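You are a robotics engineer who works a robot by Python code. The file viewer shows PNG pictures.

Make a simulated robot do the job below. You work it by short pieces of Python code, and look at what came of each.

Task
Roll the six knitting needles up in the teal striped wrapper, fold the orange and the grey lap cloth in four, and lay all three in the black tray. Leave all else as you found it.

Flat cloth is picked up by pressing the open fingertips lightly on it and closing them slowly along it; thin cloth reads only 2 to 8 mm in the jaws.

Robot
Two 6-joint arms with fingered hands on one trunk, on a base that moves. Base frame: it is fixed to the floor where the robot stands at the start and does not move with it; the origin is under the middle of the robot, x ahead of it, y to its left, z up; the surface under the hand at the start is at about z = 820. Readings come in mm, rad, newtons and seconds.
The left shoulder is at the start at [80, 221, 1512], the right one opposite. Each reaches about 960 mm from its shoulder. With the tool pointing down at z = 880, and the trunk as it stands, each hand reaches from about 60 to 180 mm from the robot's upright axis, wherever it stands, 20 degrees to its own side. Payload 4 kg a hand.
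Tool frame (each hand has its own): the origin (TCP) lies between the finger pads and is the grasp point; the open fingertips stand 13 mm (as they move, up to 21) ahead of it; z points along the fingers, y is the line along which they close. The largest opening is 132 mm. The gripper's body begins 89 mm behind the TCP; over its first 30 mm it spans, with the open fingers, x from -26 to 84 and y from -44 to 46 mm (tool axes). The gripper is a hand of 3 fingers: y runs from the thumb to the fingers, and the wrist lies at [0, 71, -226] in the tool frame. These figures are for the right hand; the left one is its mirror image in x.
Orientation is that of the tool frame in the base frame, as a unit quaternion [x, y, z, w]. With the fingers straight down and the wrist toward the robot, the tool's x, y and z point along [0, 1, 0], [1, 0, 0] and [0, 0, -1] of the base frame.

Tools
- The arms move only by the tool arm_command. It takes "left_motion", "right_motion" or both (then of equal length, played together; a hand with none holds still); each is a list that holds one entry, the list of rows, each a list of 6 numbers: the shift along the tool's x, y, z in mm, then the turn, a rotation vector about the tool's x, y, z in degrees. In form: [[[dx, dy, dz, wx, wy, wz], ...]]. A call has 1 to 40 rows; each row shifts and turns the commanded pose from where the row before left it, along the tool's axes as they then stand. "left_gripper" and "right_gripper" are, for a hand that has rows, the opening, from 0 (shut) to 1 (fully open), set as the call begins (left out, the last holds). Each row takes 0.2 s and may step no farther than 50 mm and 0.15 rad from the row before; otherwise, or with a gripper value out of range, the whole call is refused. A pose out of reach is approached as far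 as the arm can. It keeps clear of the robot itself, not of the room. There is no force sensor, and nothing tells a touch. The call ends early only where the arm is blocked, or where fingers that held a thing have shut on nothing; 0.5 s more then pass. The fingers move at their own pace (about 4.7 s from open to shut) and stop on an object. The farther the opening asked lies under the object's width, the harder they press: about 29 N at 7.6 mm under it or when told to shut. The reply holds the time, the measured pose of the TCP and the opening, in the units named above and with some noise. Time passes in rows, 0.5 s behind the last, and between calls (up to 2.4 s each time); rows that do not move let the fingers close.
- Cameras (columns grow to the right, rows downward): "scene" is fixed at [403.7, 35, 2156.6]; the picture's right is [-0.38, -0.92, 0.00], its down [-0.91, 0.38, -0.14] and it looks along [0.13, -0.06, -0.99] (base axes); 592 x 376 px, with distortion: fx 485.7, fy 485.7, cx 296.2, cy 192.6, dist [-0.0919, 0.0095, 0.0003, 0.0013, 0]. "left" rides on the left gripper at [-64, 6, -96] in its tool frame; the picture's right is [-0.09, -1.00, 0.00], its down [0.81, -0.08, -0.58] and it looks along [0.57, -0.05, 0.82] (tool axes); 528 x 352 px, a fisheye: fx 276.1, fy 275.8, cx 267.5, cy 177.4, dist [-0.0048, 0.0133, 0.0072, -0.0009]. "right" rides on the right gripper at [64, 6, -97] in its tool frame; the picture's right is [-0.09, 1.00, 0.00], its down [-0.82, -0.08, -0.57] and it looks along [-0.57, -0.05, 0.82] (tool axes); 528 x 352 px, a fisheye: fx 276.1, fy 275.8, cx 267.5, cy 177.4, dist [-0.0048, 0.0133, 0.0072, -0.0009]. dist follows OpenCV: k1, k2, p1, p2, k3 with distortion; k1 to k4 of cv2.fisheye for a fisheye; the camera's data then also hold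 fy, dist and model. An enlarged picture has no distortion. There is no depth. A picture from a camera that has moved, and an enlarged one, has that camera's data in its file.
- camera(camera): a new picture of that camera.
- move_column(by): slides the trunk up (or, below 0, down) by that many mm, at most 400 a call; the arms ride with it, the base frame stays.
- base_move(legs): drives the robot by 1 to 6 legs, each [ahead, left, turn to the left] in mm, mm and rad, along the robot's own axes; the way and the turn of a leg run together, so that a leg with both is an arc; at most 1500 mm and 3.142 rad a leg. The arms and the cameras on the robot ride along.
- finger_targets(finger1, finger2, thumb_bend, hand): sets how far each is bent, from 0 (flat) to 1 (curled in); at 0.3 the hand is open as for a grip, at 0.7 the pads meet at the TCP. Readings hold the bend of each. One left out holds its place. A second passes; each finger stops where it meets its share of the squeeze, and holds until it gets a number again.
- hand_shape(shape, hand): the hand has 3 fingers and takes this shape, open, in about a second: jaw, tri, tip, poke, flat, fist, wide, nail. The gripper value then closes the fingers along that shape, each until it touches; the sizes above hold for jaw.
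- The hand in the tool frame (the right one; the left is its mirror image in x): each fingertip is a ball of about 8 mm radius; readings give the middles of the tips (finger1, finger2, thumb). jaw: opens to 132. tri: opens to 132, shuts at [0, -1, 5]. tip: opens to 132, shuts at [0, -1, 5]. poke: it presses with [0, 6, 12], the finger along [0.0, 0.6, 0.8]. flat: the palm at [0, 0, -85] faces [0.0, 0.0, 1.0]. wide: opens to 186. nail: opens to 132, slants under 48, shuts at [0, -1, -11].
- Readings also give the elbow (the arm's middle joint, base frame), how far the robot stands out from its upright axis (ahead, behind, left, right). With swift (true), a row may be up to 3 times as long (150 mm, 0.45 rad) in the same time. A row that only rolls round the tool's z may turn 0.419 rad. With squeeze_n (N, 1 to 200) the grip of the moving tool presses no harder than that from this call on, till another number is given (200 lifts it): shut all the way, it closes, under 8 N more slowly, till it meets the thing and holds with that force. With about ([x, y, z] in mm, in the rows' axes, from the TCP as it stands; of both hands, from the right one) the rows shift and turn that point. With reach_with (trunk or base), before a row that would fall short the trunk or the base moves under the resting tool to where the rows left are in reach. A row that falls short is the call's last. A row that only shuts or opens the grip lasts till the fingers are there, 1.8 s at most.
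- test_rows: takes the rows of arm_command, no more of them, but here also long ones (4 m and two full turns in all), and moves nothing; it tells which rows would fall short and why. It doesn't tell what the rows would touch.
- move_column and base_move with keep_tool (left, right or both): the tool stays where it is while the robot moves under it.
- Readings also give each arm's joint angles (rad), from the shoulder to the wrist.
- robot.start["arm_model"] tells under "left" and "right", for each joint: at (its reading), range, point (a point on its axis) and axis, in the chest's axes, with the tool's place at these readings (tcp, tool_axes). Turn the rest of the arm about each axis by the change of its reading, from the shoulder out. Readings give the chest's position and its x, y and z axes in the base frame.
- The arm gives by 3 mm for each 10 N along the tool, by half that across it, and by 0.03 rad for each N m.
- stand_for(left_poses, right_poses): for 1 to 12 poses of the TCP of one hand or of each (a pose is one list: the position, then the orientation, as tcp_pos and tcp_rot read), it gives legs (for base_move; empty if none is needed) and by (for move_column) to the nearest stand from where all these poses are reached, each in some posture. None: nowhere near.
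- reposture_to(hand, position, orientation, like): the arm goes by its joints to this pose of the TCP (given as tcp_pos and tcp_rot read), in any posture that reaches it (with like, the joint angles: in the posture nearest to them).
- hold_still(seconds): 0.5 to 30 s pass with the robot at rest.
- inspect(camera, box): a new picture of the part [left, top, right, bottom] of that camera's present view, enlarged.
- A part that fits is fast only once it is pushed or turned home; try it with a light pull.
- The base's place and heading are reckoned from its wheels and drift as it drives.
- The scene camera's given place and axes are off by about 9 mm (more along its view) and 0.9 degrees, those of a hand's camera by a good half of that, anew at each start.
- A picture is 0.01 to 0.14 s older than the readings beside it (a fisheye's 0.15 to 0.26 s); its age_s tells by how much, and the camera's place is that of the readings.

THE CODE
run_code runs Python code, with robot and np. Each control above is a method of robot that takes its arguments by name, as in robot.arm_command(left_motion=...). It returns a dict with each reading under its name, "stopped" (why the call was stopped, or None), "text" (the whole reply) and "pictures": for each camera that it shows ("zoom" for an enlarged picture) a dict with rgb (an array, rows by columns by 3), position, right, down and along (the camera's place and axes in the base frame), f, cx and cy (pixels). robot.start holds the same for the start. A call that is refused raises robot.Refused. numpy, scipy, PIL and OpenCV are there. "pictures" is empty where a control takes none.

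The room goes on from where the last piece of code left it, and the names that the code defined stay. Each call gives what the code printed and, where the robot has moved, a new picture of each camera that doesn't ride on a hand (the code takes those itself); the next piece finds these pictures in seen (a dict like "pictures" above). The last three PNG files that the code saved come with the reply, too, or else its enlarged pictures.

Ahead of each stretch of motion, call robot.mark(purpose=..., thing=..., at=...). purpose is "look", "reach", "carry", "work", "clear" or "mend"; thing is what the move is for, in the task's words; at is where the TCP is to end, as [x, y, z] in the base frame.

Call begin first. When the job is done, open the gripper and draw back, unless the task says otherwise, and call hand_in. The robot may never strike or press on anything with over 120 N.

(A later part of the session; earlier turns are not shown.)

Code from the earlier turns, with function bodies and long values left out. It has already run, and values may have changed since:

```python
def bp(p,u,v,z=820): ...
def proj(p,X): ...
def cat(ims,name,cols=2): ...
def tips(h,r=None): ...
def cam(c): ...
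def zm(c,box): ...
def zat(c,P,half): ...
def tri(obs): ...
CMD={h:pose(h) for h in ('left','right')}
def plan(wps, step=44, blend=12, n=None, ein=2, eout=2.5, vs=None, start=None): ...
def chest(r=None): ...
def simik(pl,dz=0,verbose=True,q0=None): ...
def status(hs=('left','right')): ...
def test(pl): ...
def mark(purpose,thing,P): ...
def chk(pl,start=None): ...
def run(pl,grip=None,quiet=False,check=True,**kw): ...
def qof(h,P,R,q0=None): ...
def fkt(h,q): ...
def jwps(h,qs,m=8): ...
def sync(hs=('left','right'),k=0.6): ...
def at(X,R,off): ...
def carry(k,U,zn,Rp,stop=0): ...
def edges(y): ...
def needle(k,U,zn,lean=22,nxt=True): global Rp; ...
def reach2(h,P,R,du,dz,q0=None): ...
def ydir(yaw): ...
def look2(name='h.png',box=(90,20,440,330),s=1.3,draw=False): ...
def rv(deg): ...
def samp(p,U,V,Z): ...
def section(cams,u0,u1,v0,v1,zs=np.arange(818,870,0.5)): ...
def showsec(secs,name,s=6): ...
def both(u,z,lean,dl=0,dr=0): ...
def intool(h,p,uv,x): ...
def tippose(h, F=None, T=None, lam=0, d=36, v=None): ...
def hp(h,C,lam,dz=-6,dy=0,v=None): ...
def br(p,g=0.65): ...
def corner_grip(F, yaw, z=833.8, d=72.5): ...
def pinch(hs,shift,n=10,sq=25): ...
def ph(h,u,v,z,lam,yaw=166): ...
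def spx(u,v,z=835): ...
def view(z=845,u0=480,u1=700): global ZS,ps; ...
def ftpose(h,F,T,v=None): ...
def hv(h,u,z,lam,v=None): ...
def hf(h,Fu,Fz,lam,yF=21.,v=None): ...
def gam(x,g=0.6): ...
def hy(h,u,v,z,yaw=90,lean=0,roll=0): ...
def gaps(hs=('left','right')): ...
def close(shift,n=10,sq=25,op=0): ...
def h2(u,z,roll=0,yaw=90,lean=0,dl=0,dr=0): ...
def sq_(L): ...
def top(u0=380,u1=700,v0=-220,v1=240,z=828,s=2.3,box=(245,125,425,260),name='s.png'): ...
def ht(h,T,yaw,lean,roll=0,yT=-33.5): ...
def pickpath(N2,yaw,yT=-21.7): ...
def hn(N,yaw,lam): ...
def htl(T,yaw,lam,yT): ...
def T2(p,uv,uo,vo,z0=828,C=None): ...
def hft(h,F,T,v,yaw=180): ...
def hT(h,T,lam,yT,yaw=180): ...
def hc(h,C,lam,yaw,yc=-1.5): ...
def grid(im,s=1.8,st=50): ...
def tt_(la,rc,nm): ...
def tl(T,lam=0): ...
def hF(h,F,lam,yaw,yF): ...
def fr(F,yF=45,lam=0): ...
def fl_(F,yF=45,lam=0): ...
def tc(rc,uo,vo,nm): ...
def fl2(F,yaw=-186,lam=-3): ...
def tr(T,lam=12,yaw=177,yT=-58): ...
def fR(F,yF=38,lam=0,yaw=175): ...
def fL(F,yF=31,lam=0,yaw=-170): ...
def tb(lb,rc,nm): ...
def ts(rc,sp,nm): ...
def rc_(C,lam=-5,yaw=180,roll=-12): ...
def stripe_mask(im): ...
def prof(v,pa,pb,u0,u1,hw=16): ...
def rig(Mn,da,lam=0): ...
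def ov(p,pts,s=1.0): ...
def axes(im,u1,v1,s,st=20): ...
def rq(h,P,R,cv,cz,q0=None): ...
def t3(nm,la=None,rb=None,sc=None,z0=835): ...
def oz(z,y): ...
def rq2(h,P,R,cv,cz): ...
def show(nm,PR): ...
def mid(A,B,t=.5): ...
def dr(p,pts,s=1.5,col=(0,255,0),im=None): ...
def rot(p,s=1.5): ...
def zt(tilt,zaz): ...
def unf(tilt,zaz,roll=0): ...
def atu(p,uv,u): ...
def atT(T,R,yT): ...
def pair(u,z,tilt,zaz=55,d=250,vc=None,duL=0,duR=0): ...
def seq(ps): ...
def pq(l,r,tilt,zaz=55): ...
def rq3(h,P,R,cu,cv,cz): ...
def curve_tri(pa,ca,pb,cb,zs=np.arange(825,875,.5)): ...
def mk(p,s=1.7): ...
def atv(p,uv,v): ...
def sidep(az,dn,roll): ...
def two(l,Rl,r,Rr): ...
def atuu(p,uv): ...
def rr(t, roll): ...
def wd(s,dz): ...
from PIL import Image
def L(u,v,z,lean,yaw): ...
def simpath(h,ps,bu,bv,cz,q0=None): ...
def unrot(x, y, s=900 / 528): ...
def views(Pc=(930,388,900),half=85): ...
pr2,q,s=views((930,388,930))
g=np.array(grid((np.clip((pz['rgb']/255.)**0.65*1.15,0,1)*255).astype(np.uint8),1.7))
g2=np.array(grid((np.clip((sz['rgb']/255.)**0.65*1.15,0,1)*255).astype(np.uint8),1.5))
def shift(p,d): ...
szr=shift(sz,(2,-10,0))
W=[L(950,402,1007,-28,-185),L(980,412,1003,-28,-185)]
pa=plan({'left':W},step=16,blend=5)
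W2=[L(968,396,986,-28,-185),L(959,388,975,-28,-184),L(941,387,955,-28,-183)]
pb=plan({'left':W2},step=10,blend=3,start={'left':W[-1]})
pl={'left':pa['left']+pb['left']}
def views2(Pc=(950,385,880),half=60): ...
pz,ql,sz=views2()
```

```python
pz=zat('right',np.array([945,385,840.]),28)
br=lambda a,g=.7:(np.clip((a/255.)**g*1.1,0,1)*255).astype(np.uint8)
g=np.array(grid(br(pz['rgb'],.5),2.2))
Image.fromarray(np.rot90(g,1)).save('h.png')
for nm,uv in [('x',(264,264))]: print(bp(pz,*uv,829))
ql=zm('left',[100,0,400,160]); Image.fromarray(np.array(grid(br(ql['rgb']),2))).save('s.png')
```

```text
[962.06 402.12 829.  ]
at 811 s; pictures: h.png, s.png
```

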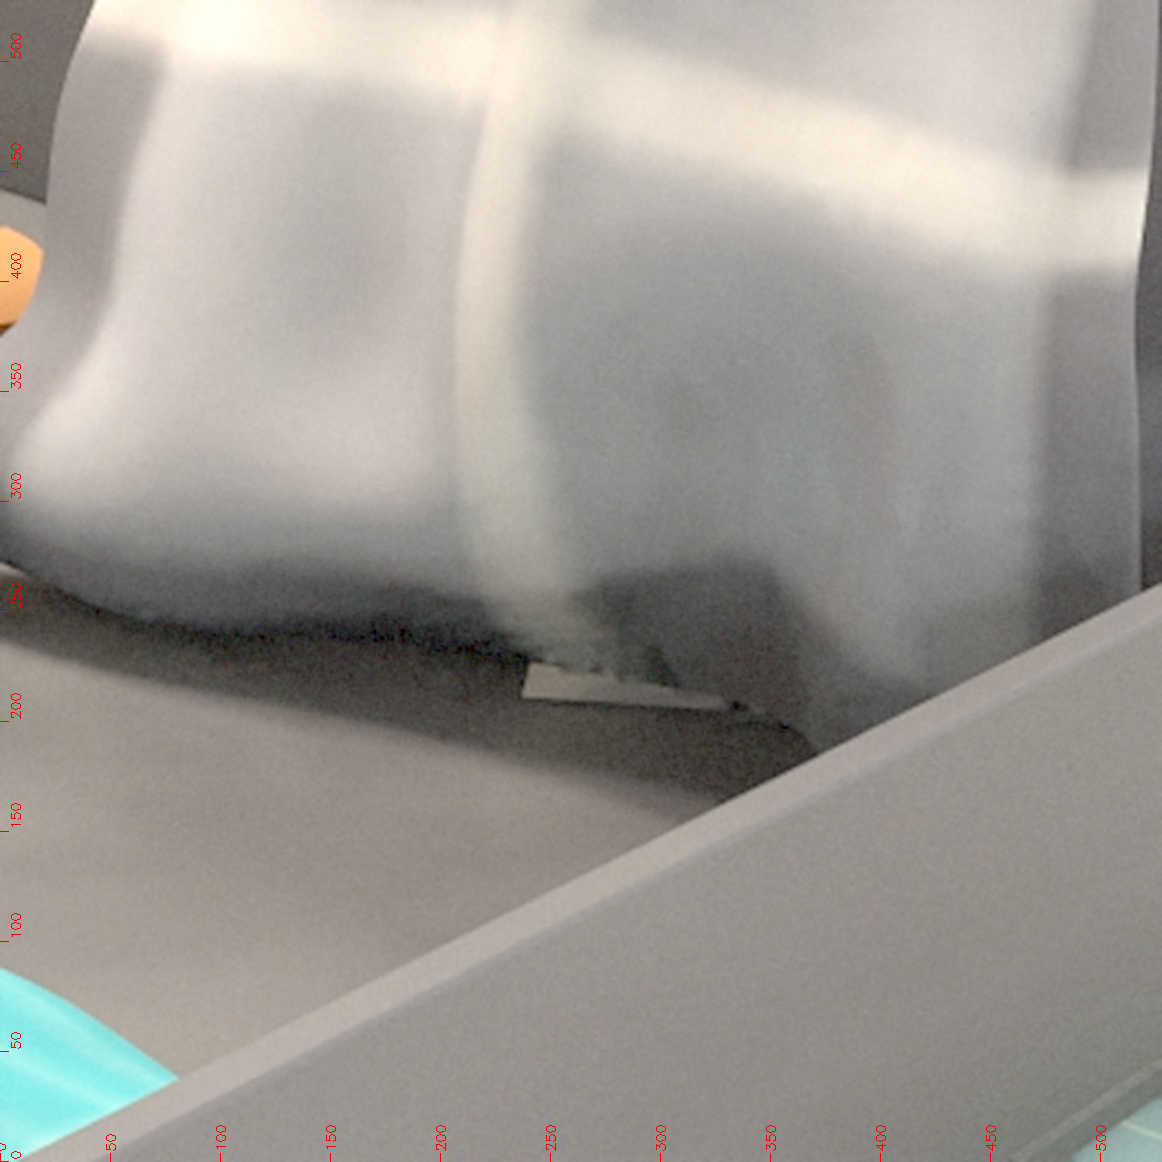

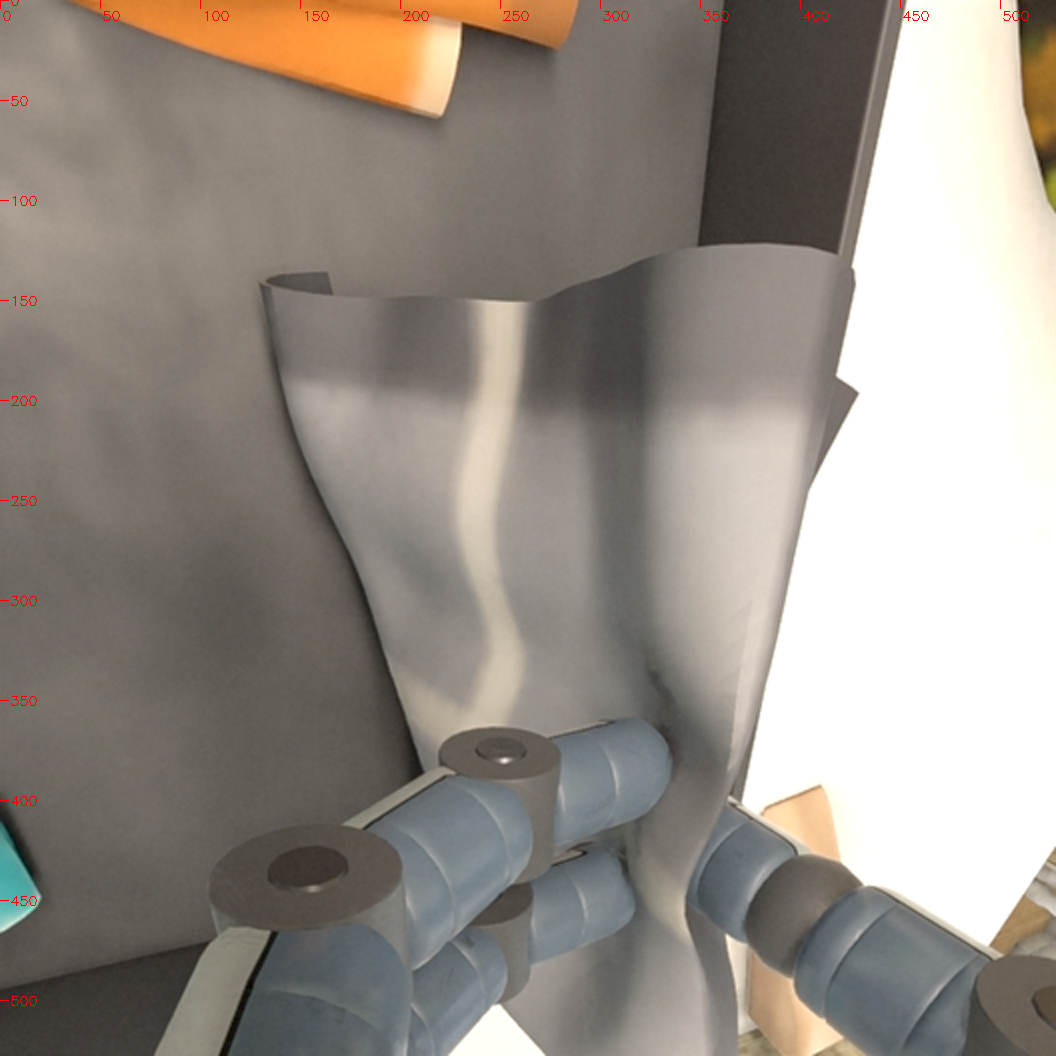

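```python
print('corner',bp(pz,211,237,829))
c=top(950,1350,150,750,822,1.8,box=(40,0,280,150))
for P,R in [L(1055,392,1062,-28,-180),L(1055,392,1062,-36,-180),L(1050,392,1000,-36,-180),L(1050,392,1000,-42,-180),L(1000,392,985,-40,-180),L(950,390,945,-45,-180),L(915,388,915,-50,-180),L(865,388,895,-58,-180)]:
    o=simpath('left',[(P,R)],145.4,303.2,1440.6); print(np.round(P),round(o[0][0],1),o[0][1].round(2))
```

```text
corner [931.99 385.58 829.  ]
[1055.  392. 1062.] 0.0 [-0.18  1.    0.    0.56 -0.45 -0.42 -2.65]
[1055.  392. 1062.] 0.1 [-0.19  0.88  0.    0.72 -0.62 -0.34 -2.5 ]
[1050.  392. 1000.] 0.0 [-0.19  0.94  0.    0.42 -1.38 -0.2  -1.72]
[1050.  392. 1000.] 0.0 [-0.2   0.87  0.    0.49 -1.87 -0.21 -1.23]
[1000.  392.  985.] 0.0 [-0.21  0.63  0.    0.91 -0.99 -0.26 -2.13]
[950. 390. 945.] 0.0 [-0.24  0.45  0.    1.04 -1.53 -0.25 -1.59]
[915. 388. 915.] 0.0 [-0.27  0.34  0.    1.06 -2.1  -0.32 -1.01]
[865. 388. 895.] 0.0 [-0.3   0.21  0.    1.09 -2.47 -0.52 -0.65]
at 811 s; pictures: s.png
```

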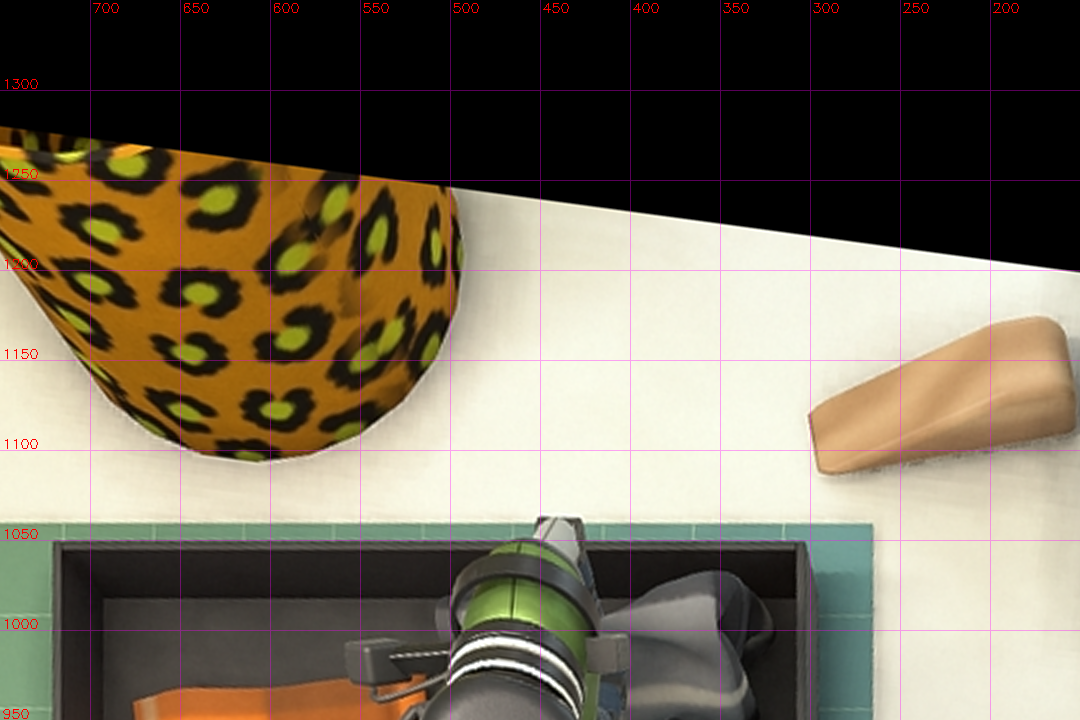

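```python
W=[L(946,388,1035,-28,-182),L(995,391,1068,-29,-180),L(1053,394,1064,-32,-180),L(1053,394,1017,-35,-180),L(1020,392,996,-37,-180),L(980,390,968,-40,-180)]
mark('mend','grey lap cloth',W[-1][0])
pl=plan({'left':W},step=22,blend=7,vs=[1.2,1.2,1,.7,.7,.7]); print(len(pl['left'])); simik(pl)
print(chk(pl))
```

```text
19
left n 19 max err 0.2 at 12 qmin [-0.21  0.54  0.    0.47 -1.03 -0.67 -2.85] qmax [-0.18  0.94  0.    1.26 -0.28 -0.22 -2.08] dq 0.24
True
at 811 s; pictures: scene
```

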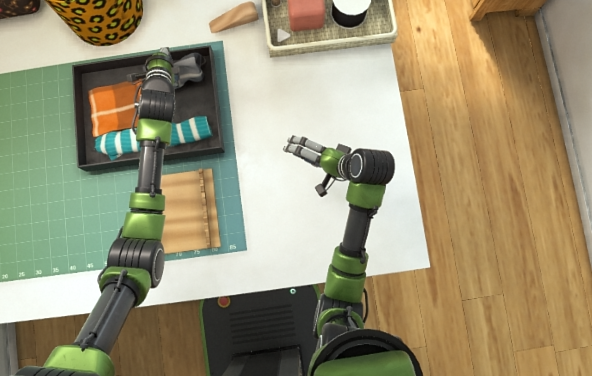

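```python
A=CMD['right']; B=(A[0],unf(66,46))
W1=W[:4]
pl=plan({'left':W1,'right':[mid(A,B,t) for t in (.3,.6,.9,1)]},step=20,blend=7,vs=[1.2,1.2,1,.7]); print(len(pl['left']))
run(pl)
print(gaps(['left']))
pz,ql,sz=views2((1030,385,930),60)
```

```text
15
left P [1053.1  391.5 1018.1] err [ 0.1 -2.5  1.1] rerr [-0.1  0.1  0.2] w 4.5 tips [[-12.3, 5.1, 5.5], [12.3, 6.8, 4.7], [-0.1, -9.9, 1.8]] q [-0.185, 0.915, 0.0, 0.541, -0.922, -0.244, -2.182]
right P [ 654.7  100.5 1020. ] err [-1.2 -3.   0.6] rerr [ 0.1 -0.1  0. ] w 24.9 tips [[11.9, 19.8, 5.3], [-12.1, 19.9, 4.8], [-0.1, -22.0, 4.0]] q [0.312, -0.087, 0.0, 2.105, 0.419, -1.785, -0.988]
t 814.3 stopped None chest z 1440.6
{'left': (np.float64(15.0), np.float64(16.7))}
at 815 s; pictures: scene, h.png, s.png
```

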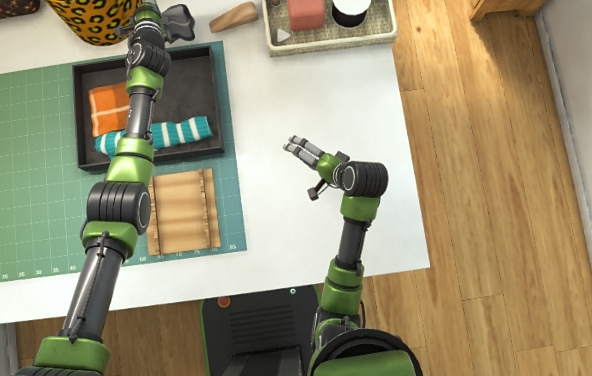

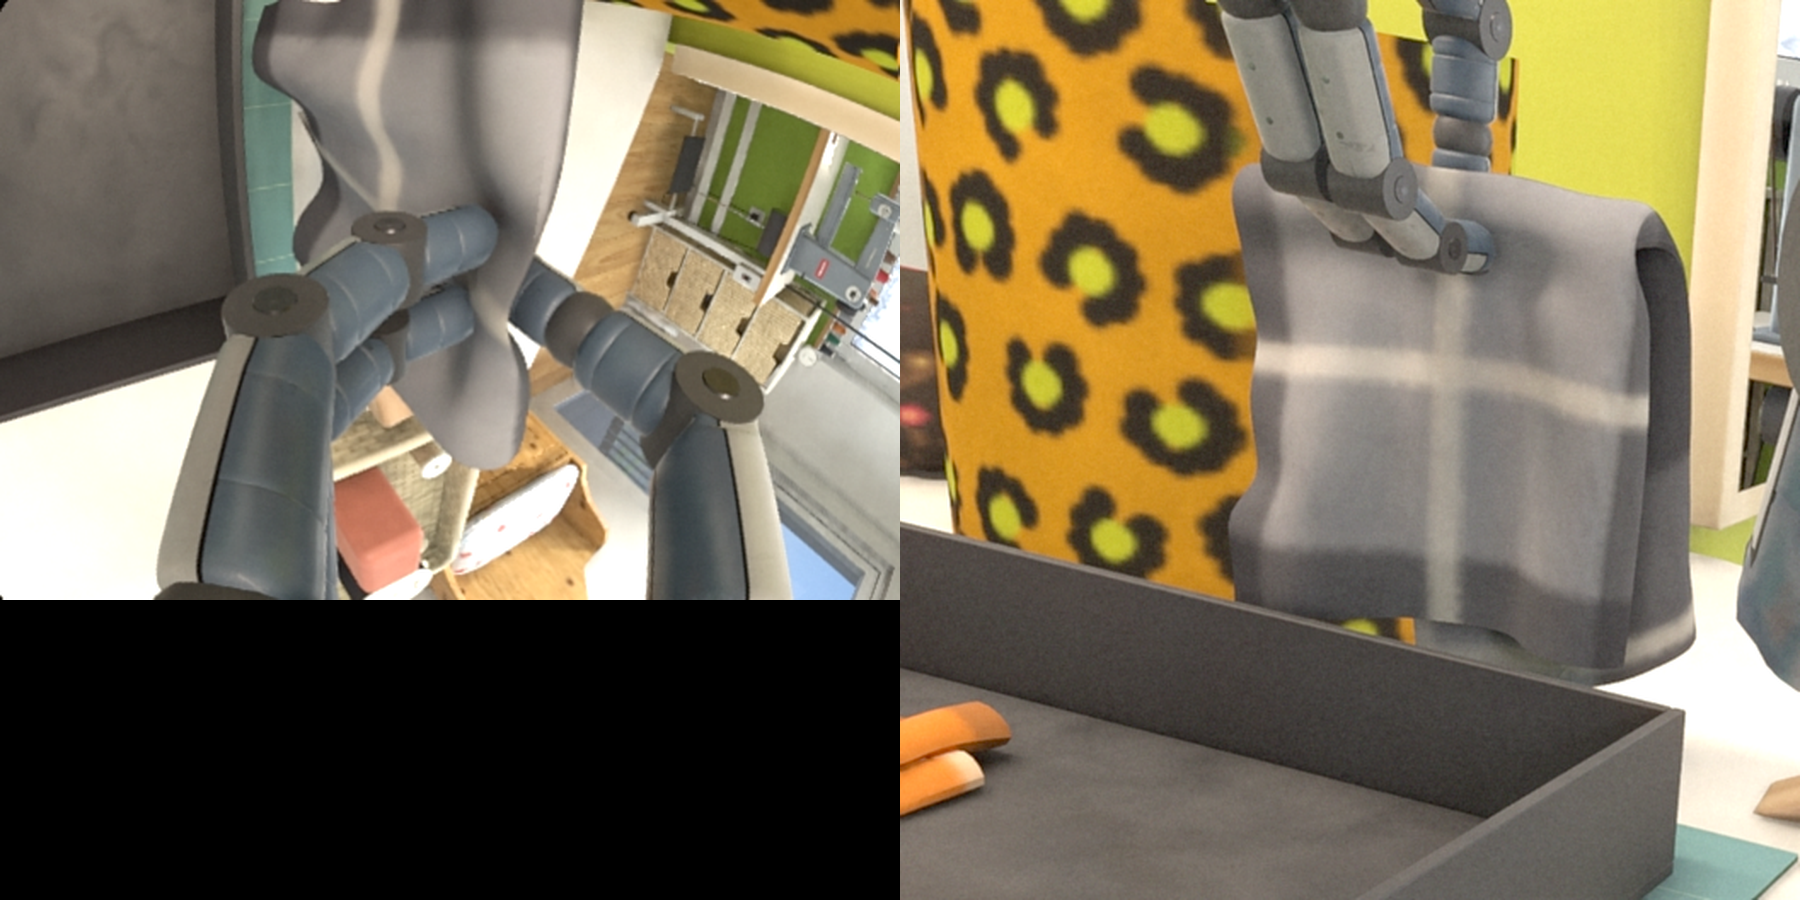

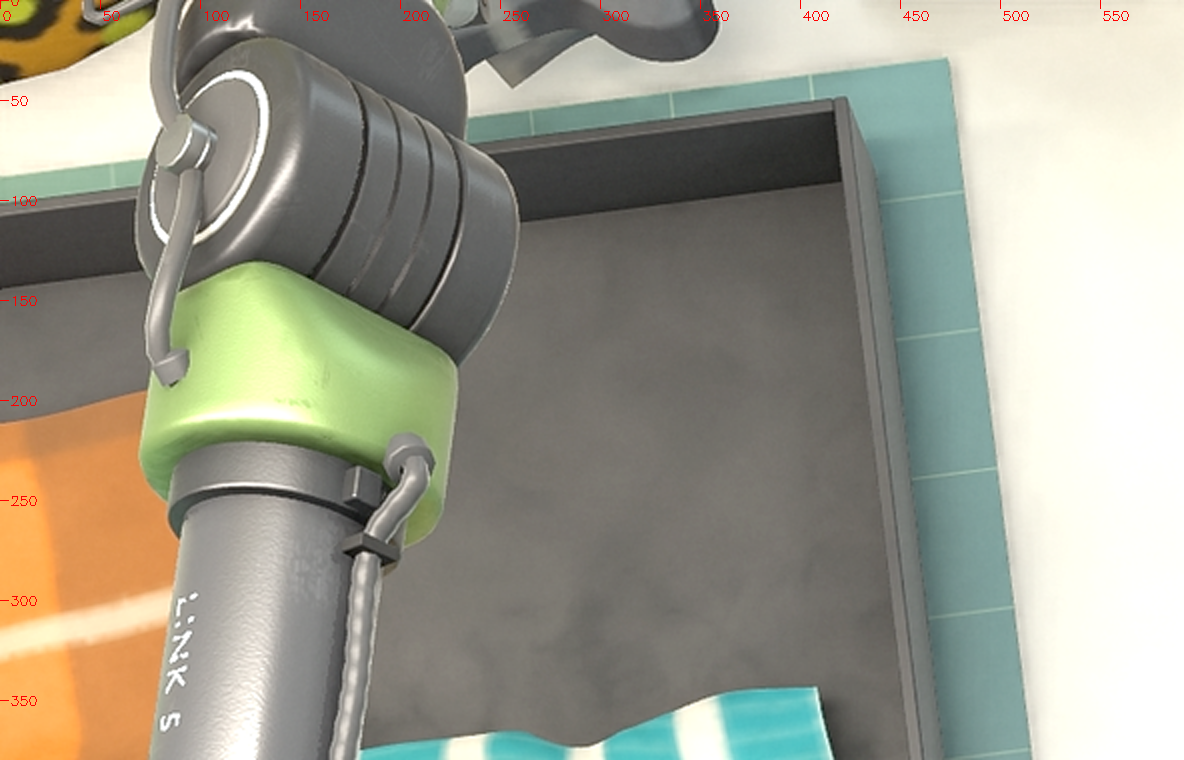

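```python
W2=[L(1025,393,994,-37,-180),L(980,391,962,-41,-180),L(945,389,938,-45,-180)]
mark('carry','grey lap cloth',W2[-1][0])
pl=plan({'left':W2},step=15,blend=7); print(len(pl['left'])); simik(pl)
run(pl)
print(gaps(['left']))
pz,ql,sz=views2((990,385,900),55)
```

```text
12
left n 12 max err 0.1 at 1 qmin [-0.24  0.45  0.    0.48 -1.61 -0.25 -2.15] qmax [-0.18  0.94  0.    1.02 -0.96 -0.21 -1.51] dq 0.14
left P [944.2 387.5 939.4] err [-0.8 -1.5  1.4] rerr [ 0.1 -0.1  0.1] w 4.5 tips [[-12.3, 5.1, 5.5], [12.3, 6.8, 4.7], [-0.1, -9.9, 1.8]] q [-0.243, 0.431, 0.0, 1.056, -1.56, -0.257, -1.559]
t 818.5 stopped None chest z 1440.6
{'left': (np.float64(15.0), np.float64(16.7))}
at 819 s; pictures: scene, h.png, s.png
```

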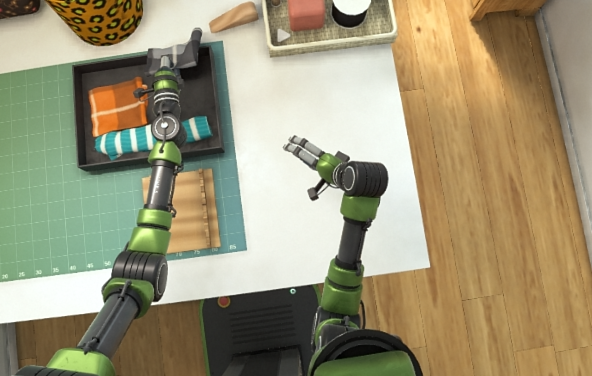

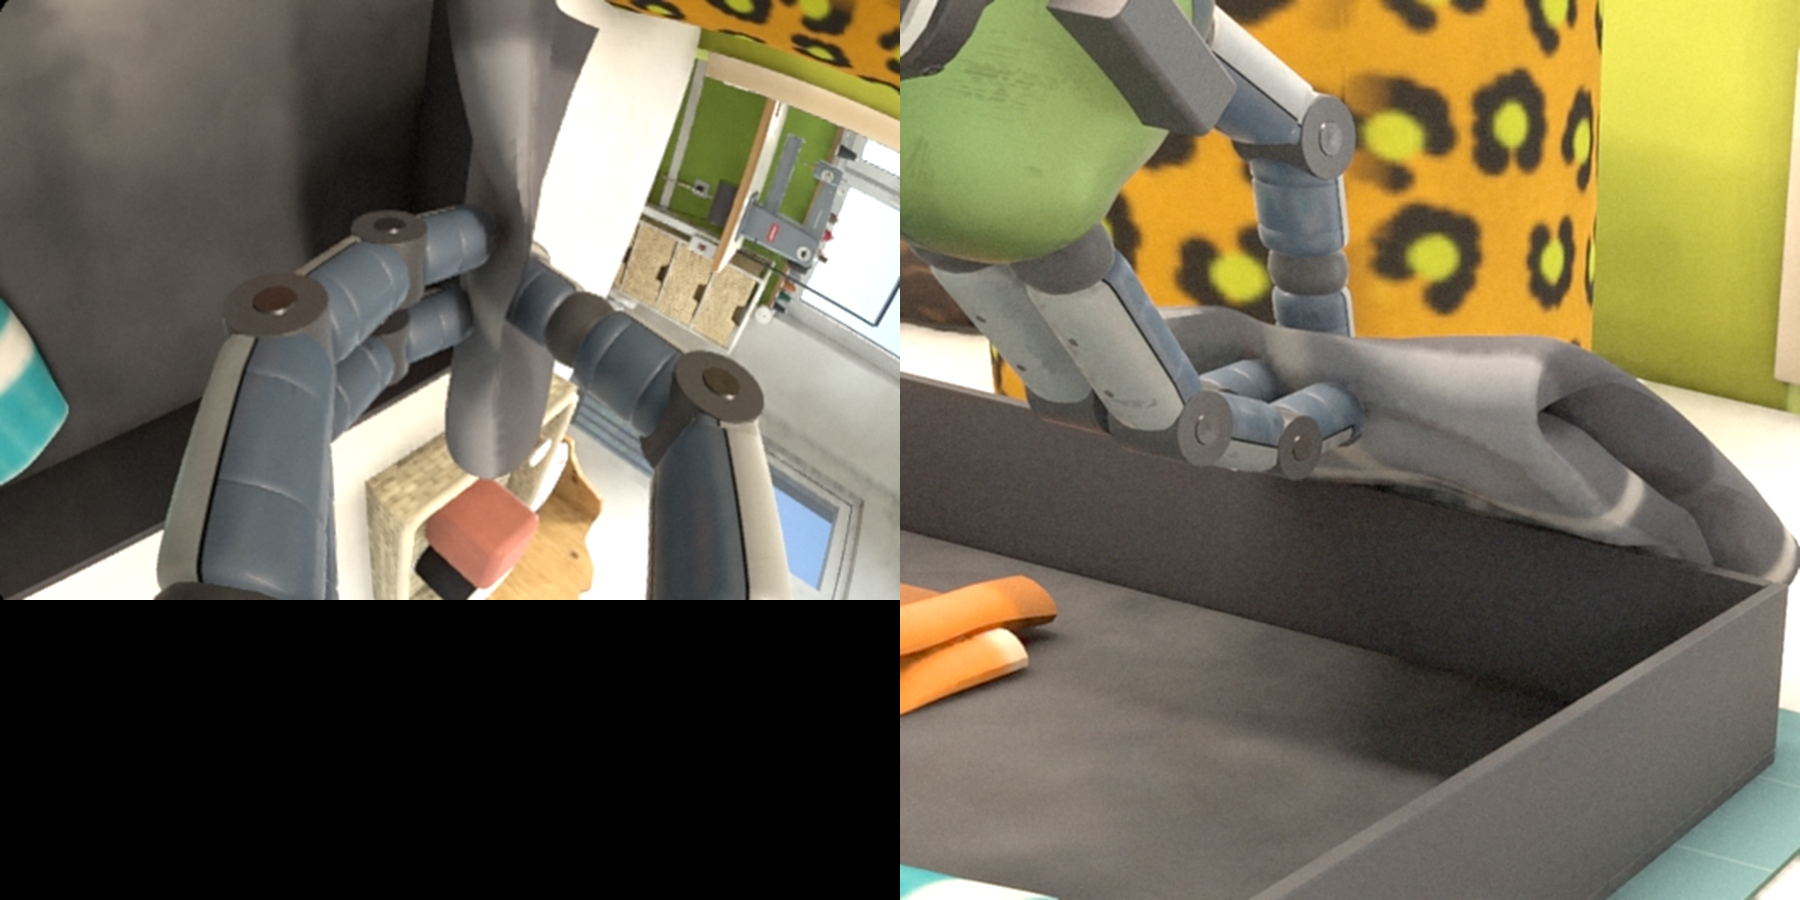

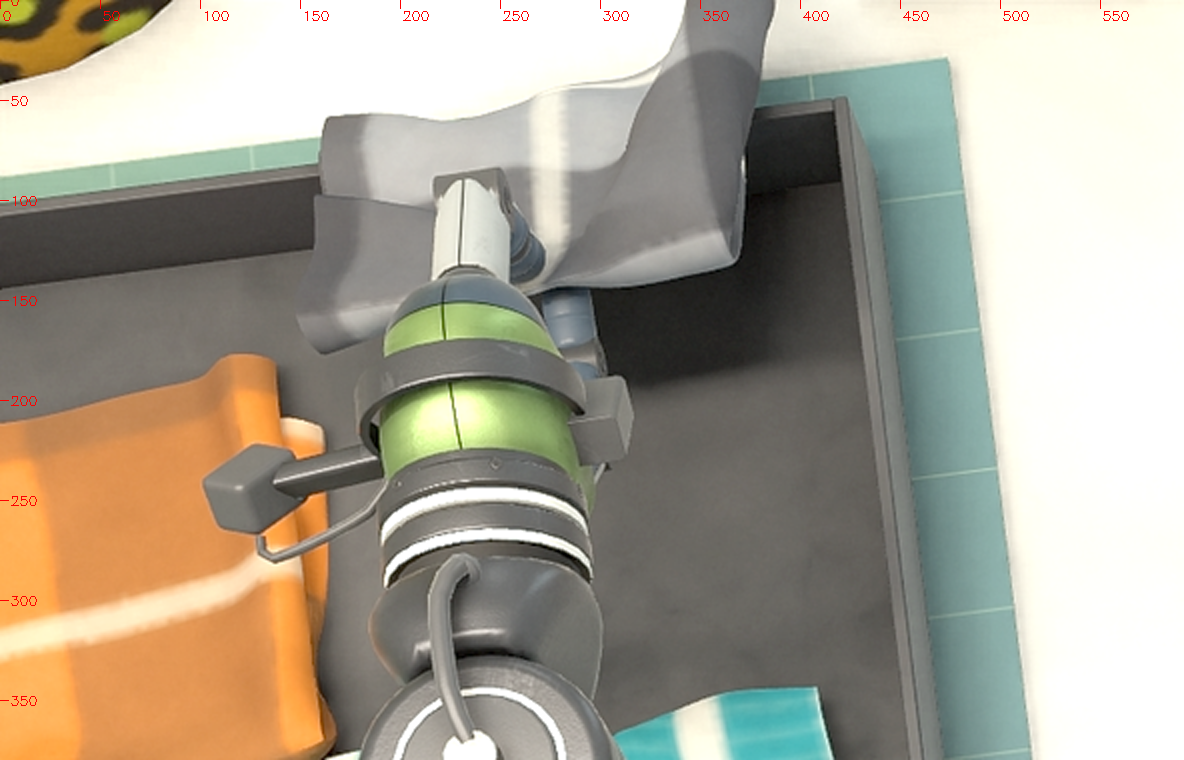

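```python
sz=zm('scene',[140,22,212,76]); ql=zm('left',[230,0,390,160])
Image.fromarray(np.array(grid(br(sz['rgb'],.75),2.6))).save('s.png')
Image.fromarray(np.array(grid(br(ql['rgb'],.8),1.8))).save('h.png')
```

```text
at 819 s; pictures: s.png, h.png
```

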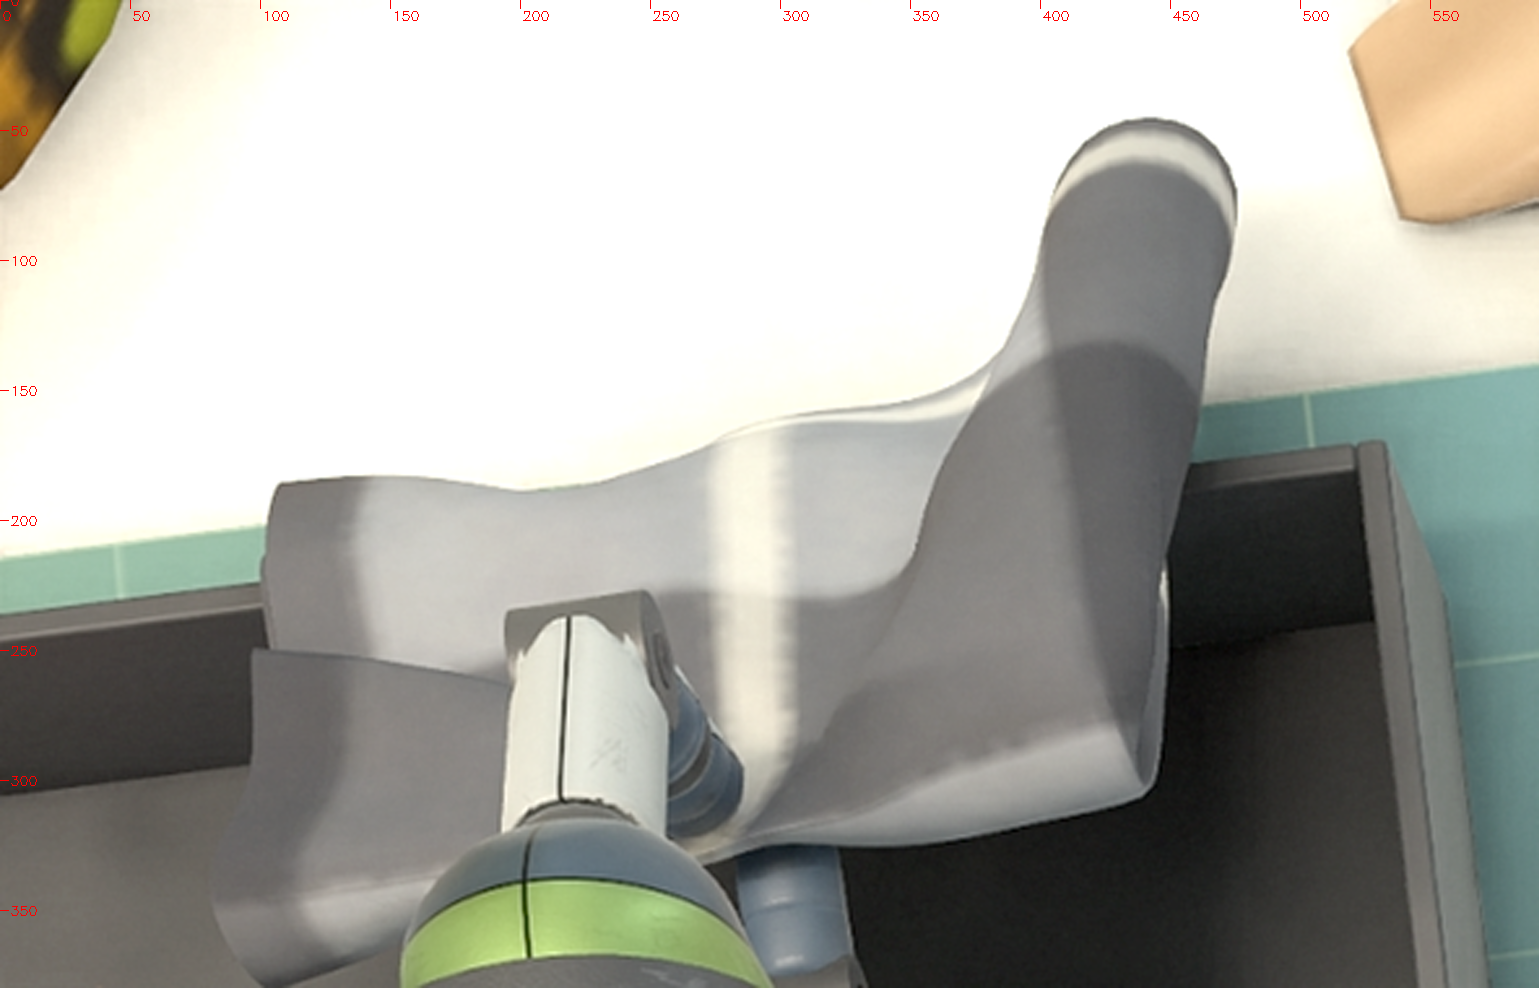

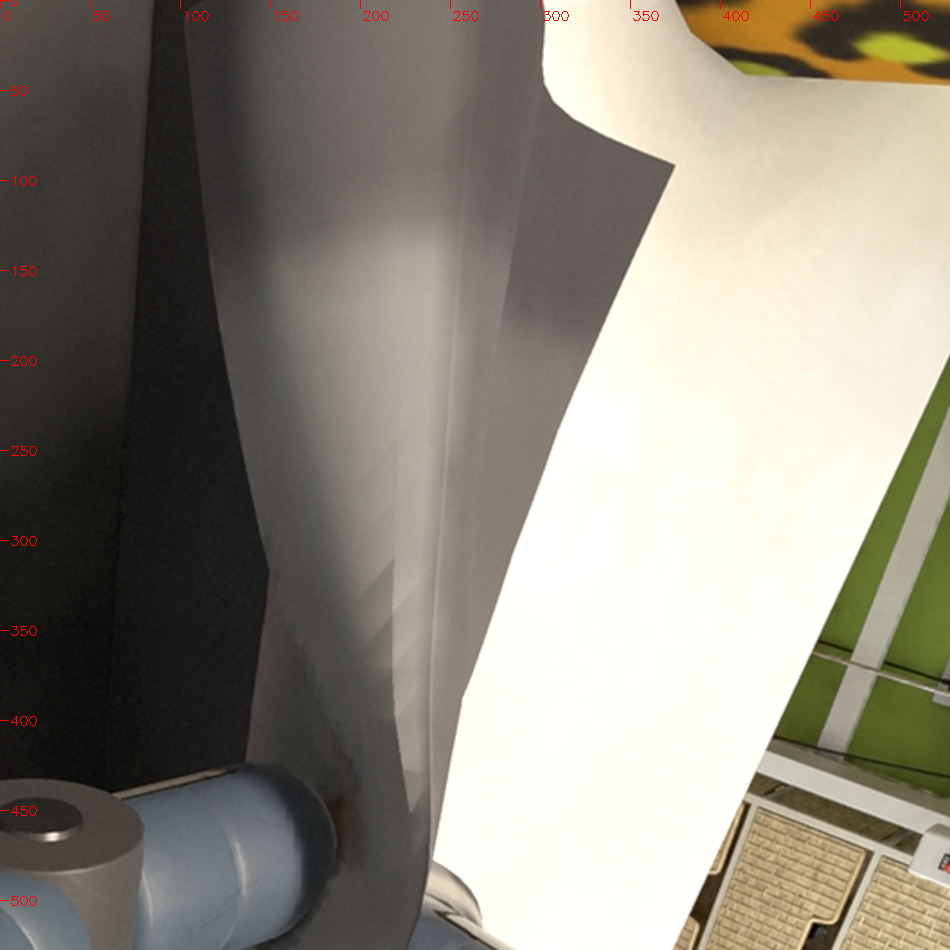

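```python
W2=[L(908,388,898,-36,-180),L(873,388,867,-26,-180)]
mark('carry','grey lap cloth',W2[-1][0])
pl=plan({'left':W2},step=14,blend=7); print(len(pl['left'])); simik(pl)
run(pl)
print(gaps(['left']))
pz,ql,sz=views2((945,385,870),62)
```

```text
11
left n 11 max err 0.2 at 0 qmin [-0.25  0.37  0.    1.02 -1.57 -0.42 -2.46] qmax [-0.24  0.45  0.    1.11 -0.62 -0.25 -1.54] dq 0.15
left P [872.2 386.5 869. ] err [-0.8 -1.5  2. ] rerr [-0.1 -0.2 -0.2] w 4.5 tips [[-12.3, 5.1, 5.5], [12.3, 6.8, 4.7], [-0.1, -9.9, 1.8]] q [-0.255, 0.356, 0.0, 1.148, -0.609, -0.431, -2.466]
t 821.2 stopped None chest z 1440.6
{'left': (np.float64(15.0), np.float64(16.7))}
at 821 s; pictures: scene, h.png, s.png
```

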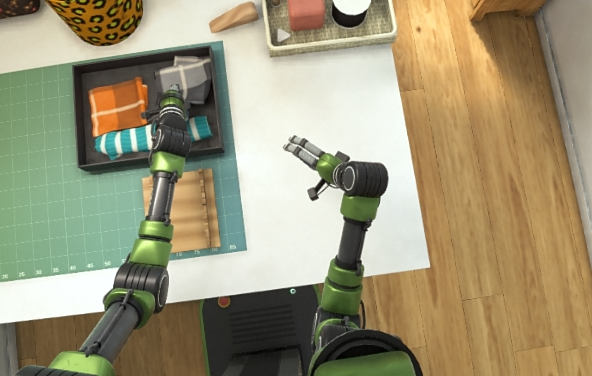

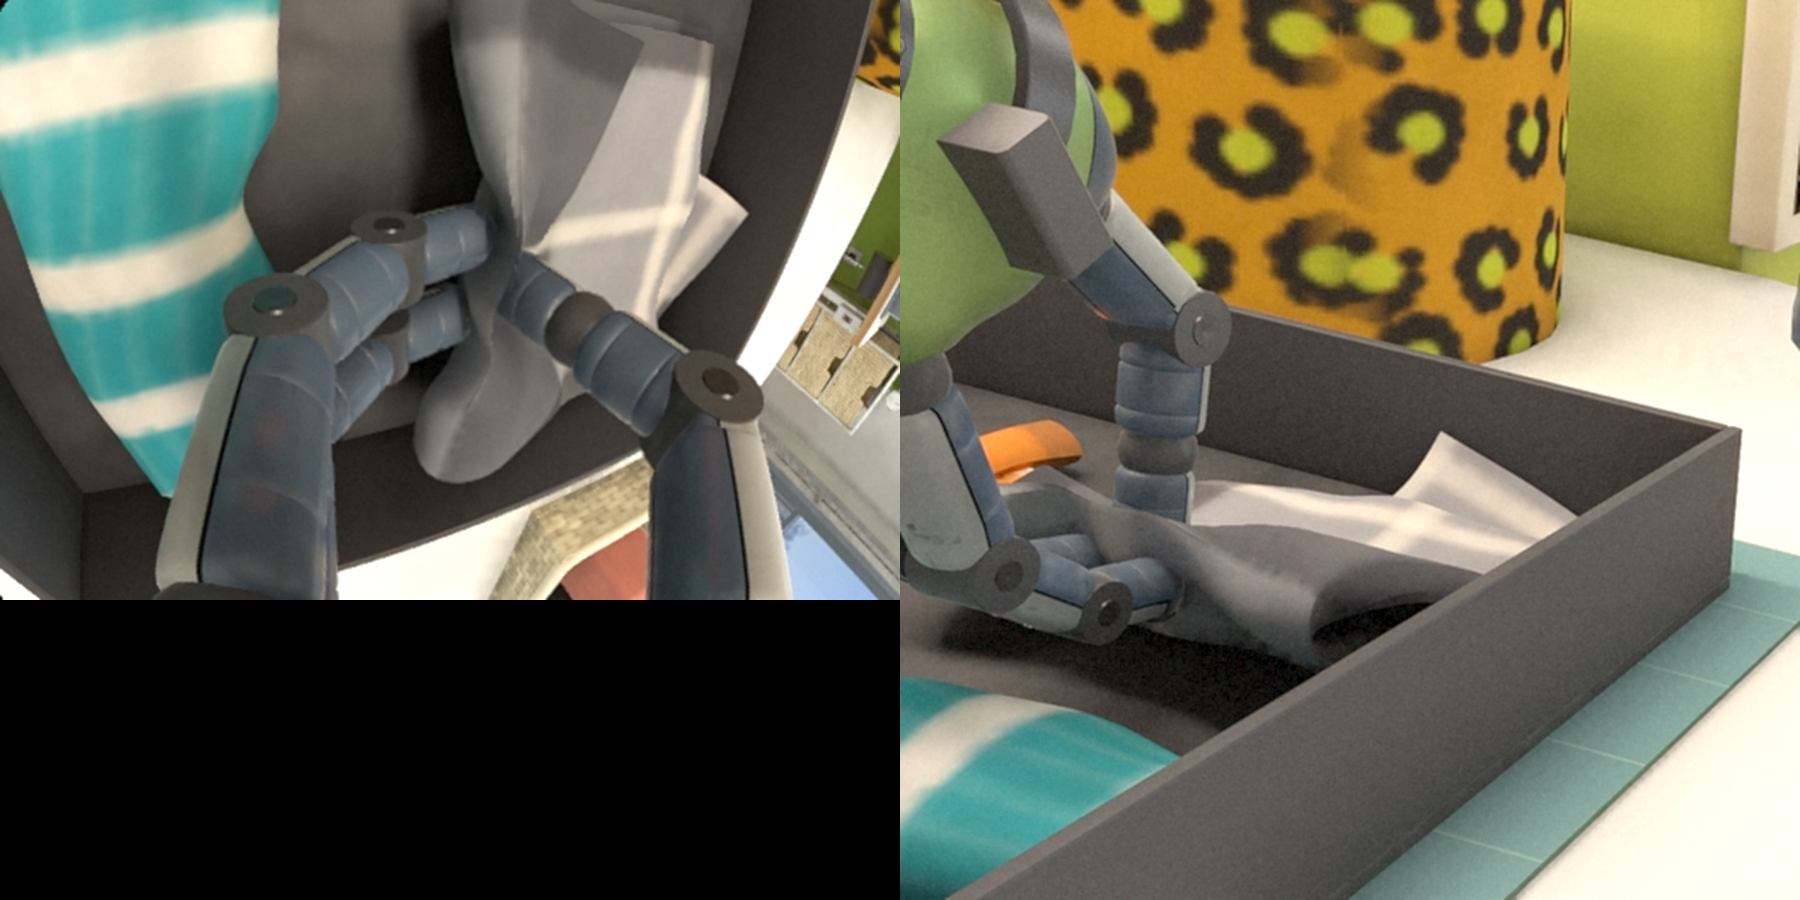

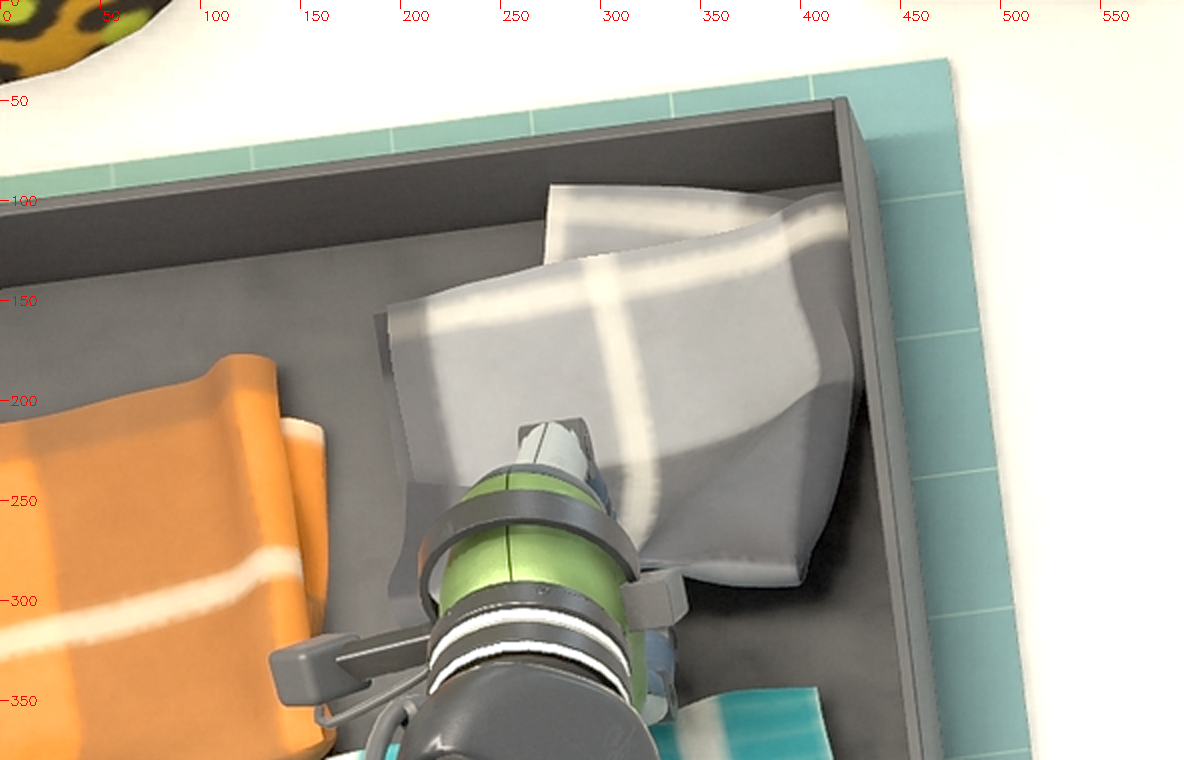

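```python
s=top(780,1040,280,520,832,4.5,box=(140,45,220,145))
pz=zat('right',np.array([990,385,850.]),30); ql=zm('left',[290,0,470,200])
cat([np.array(grid(br(pz['rgb'],.7),1.7)),np.array(grid(br(ql['rgb'],.8),1.7))],'h.png')
```

```text
at 821 s; pictures: s.png, h.png
```

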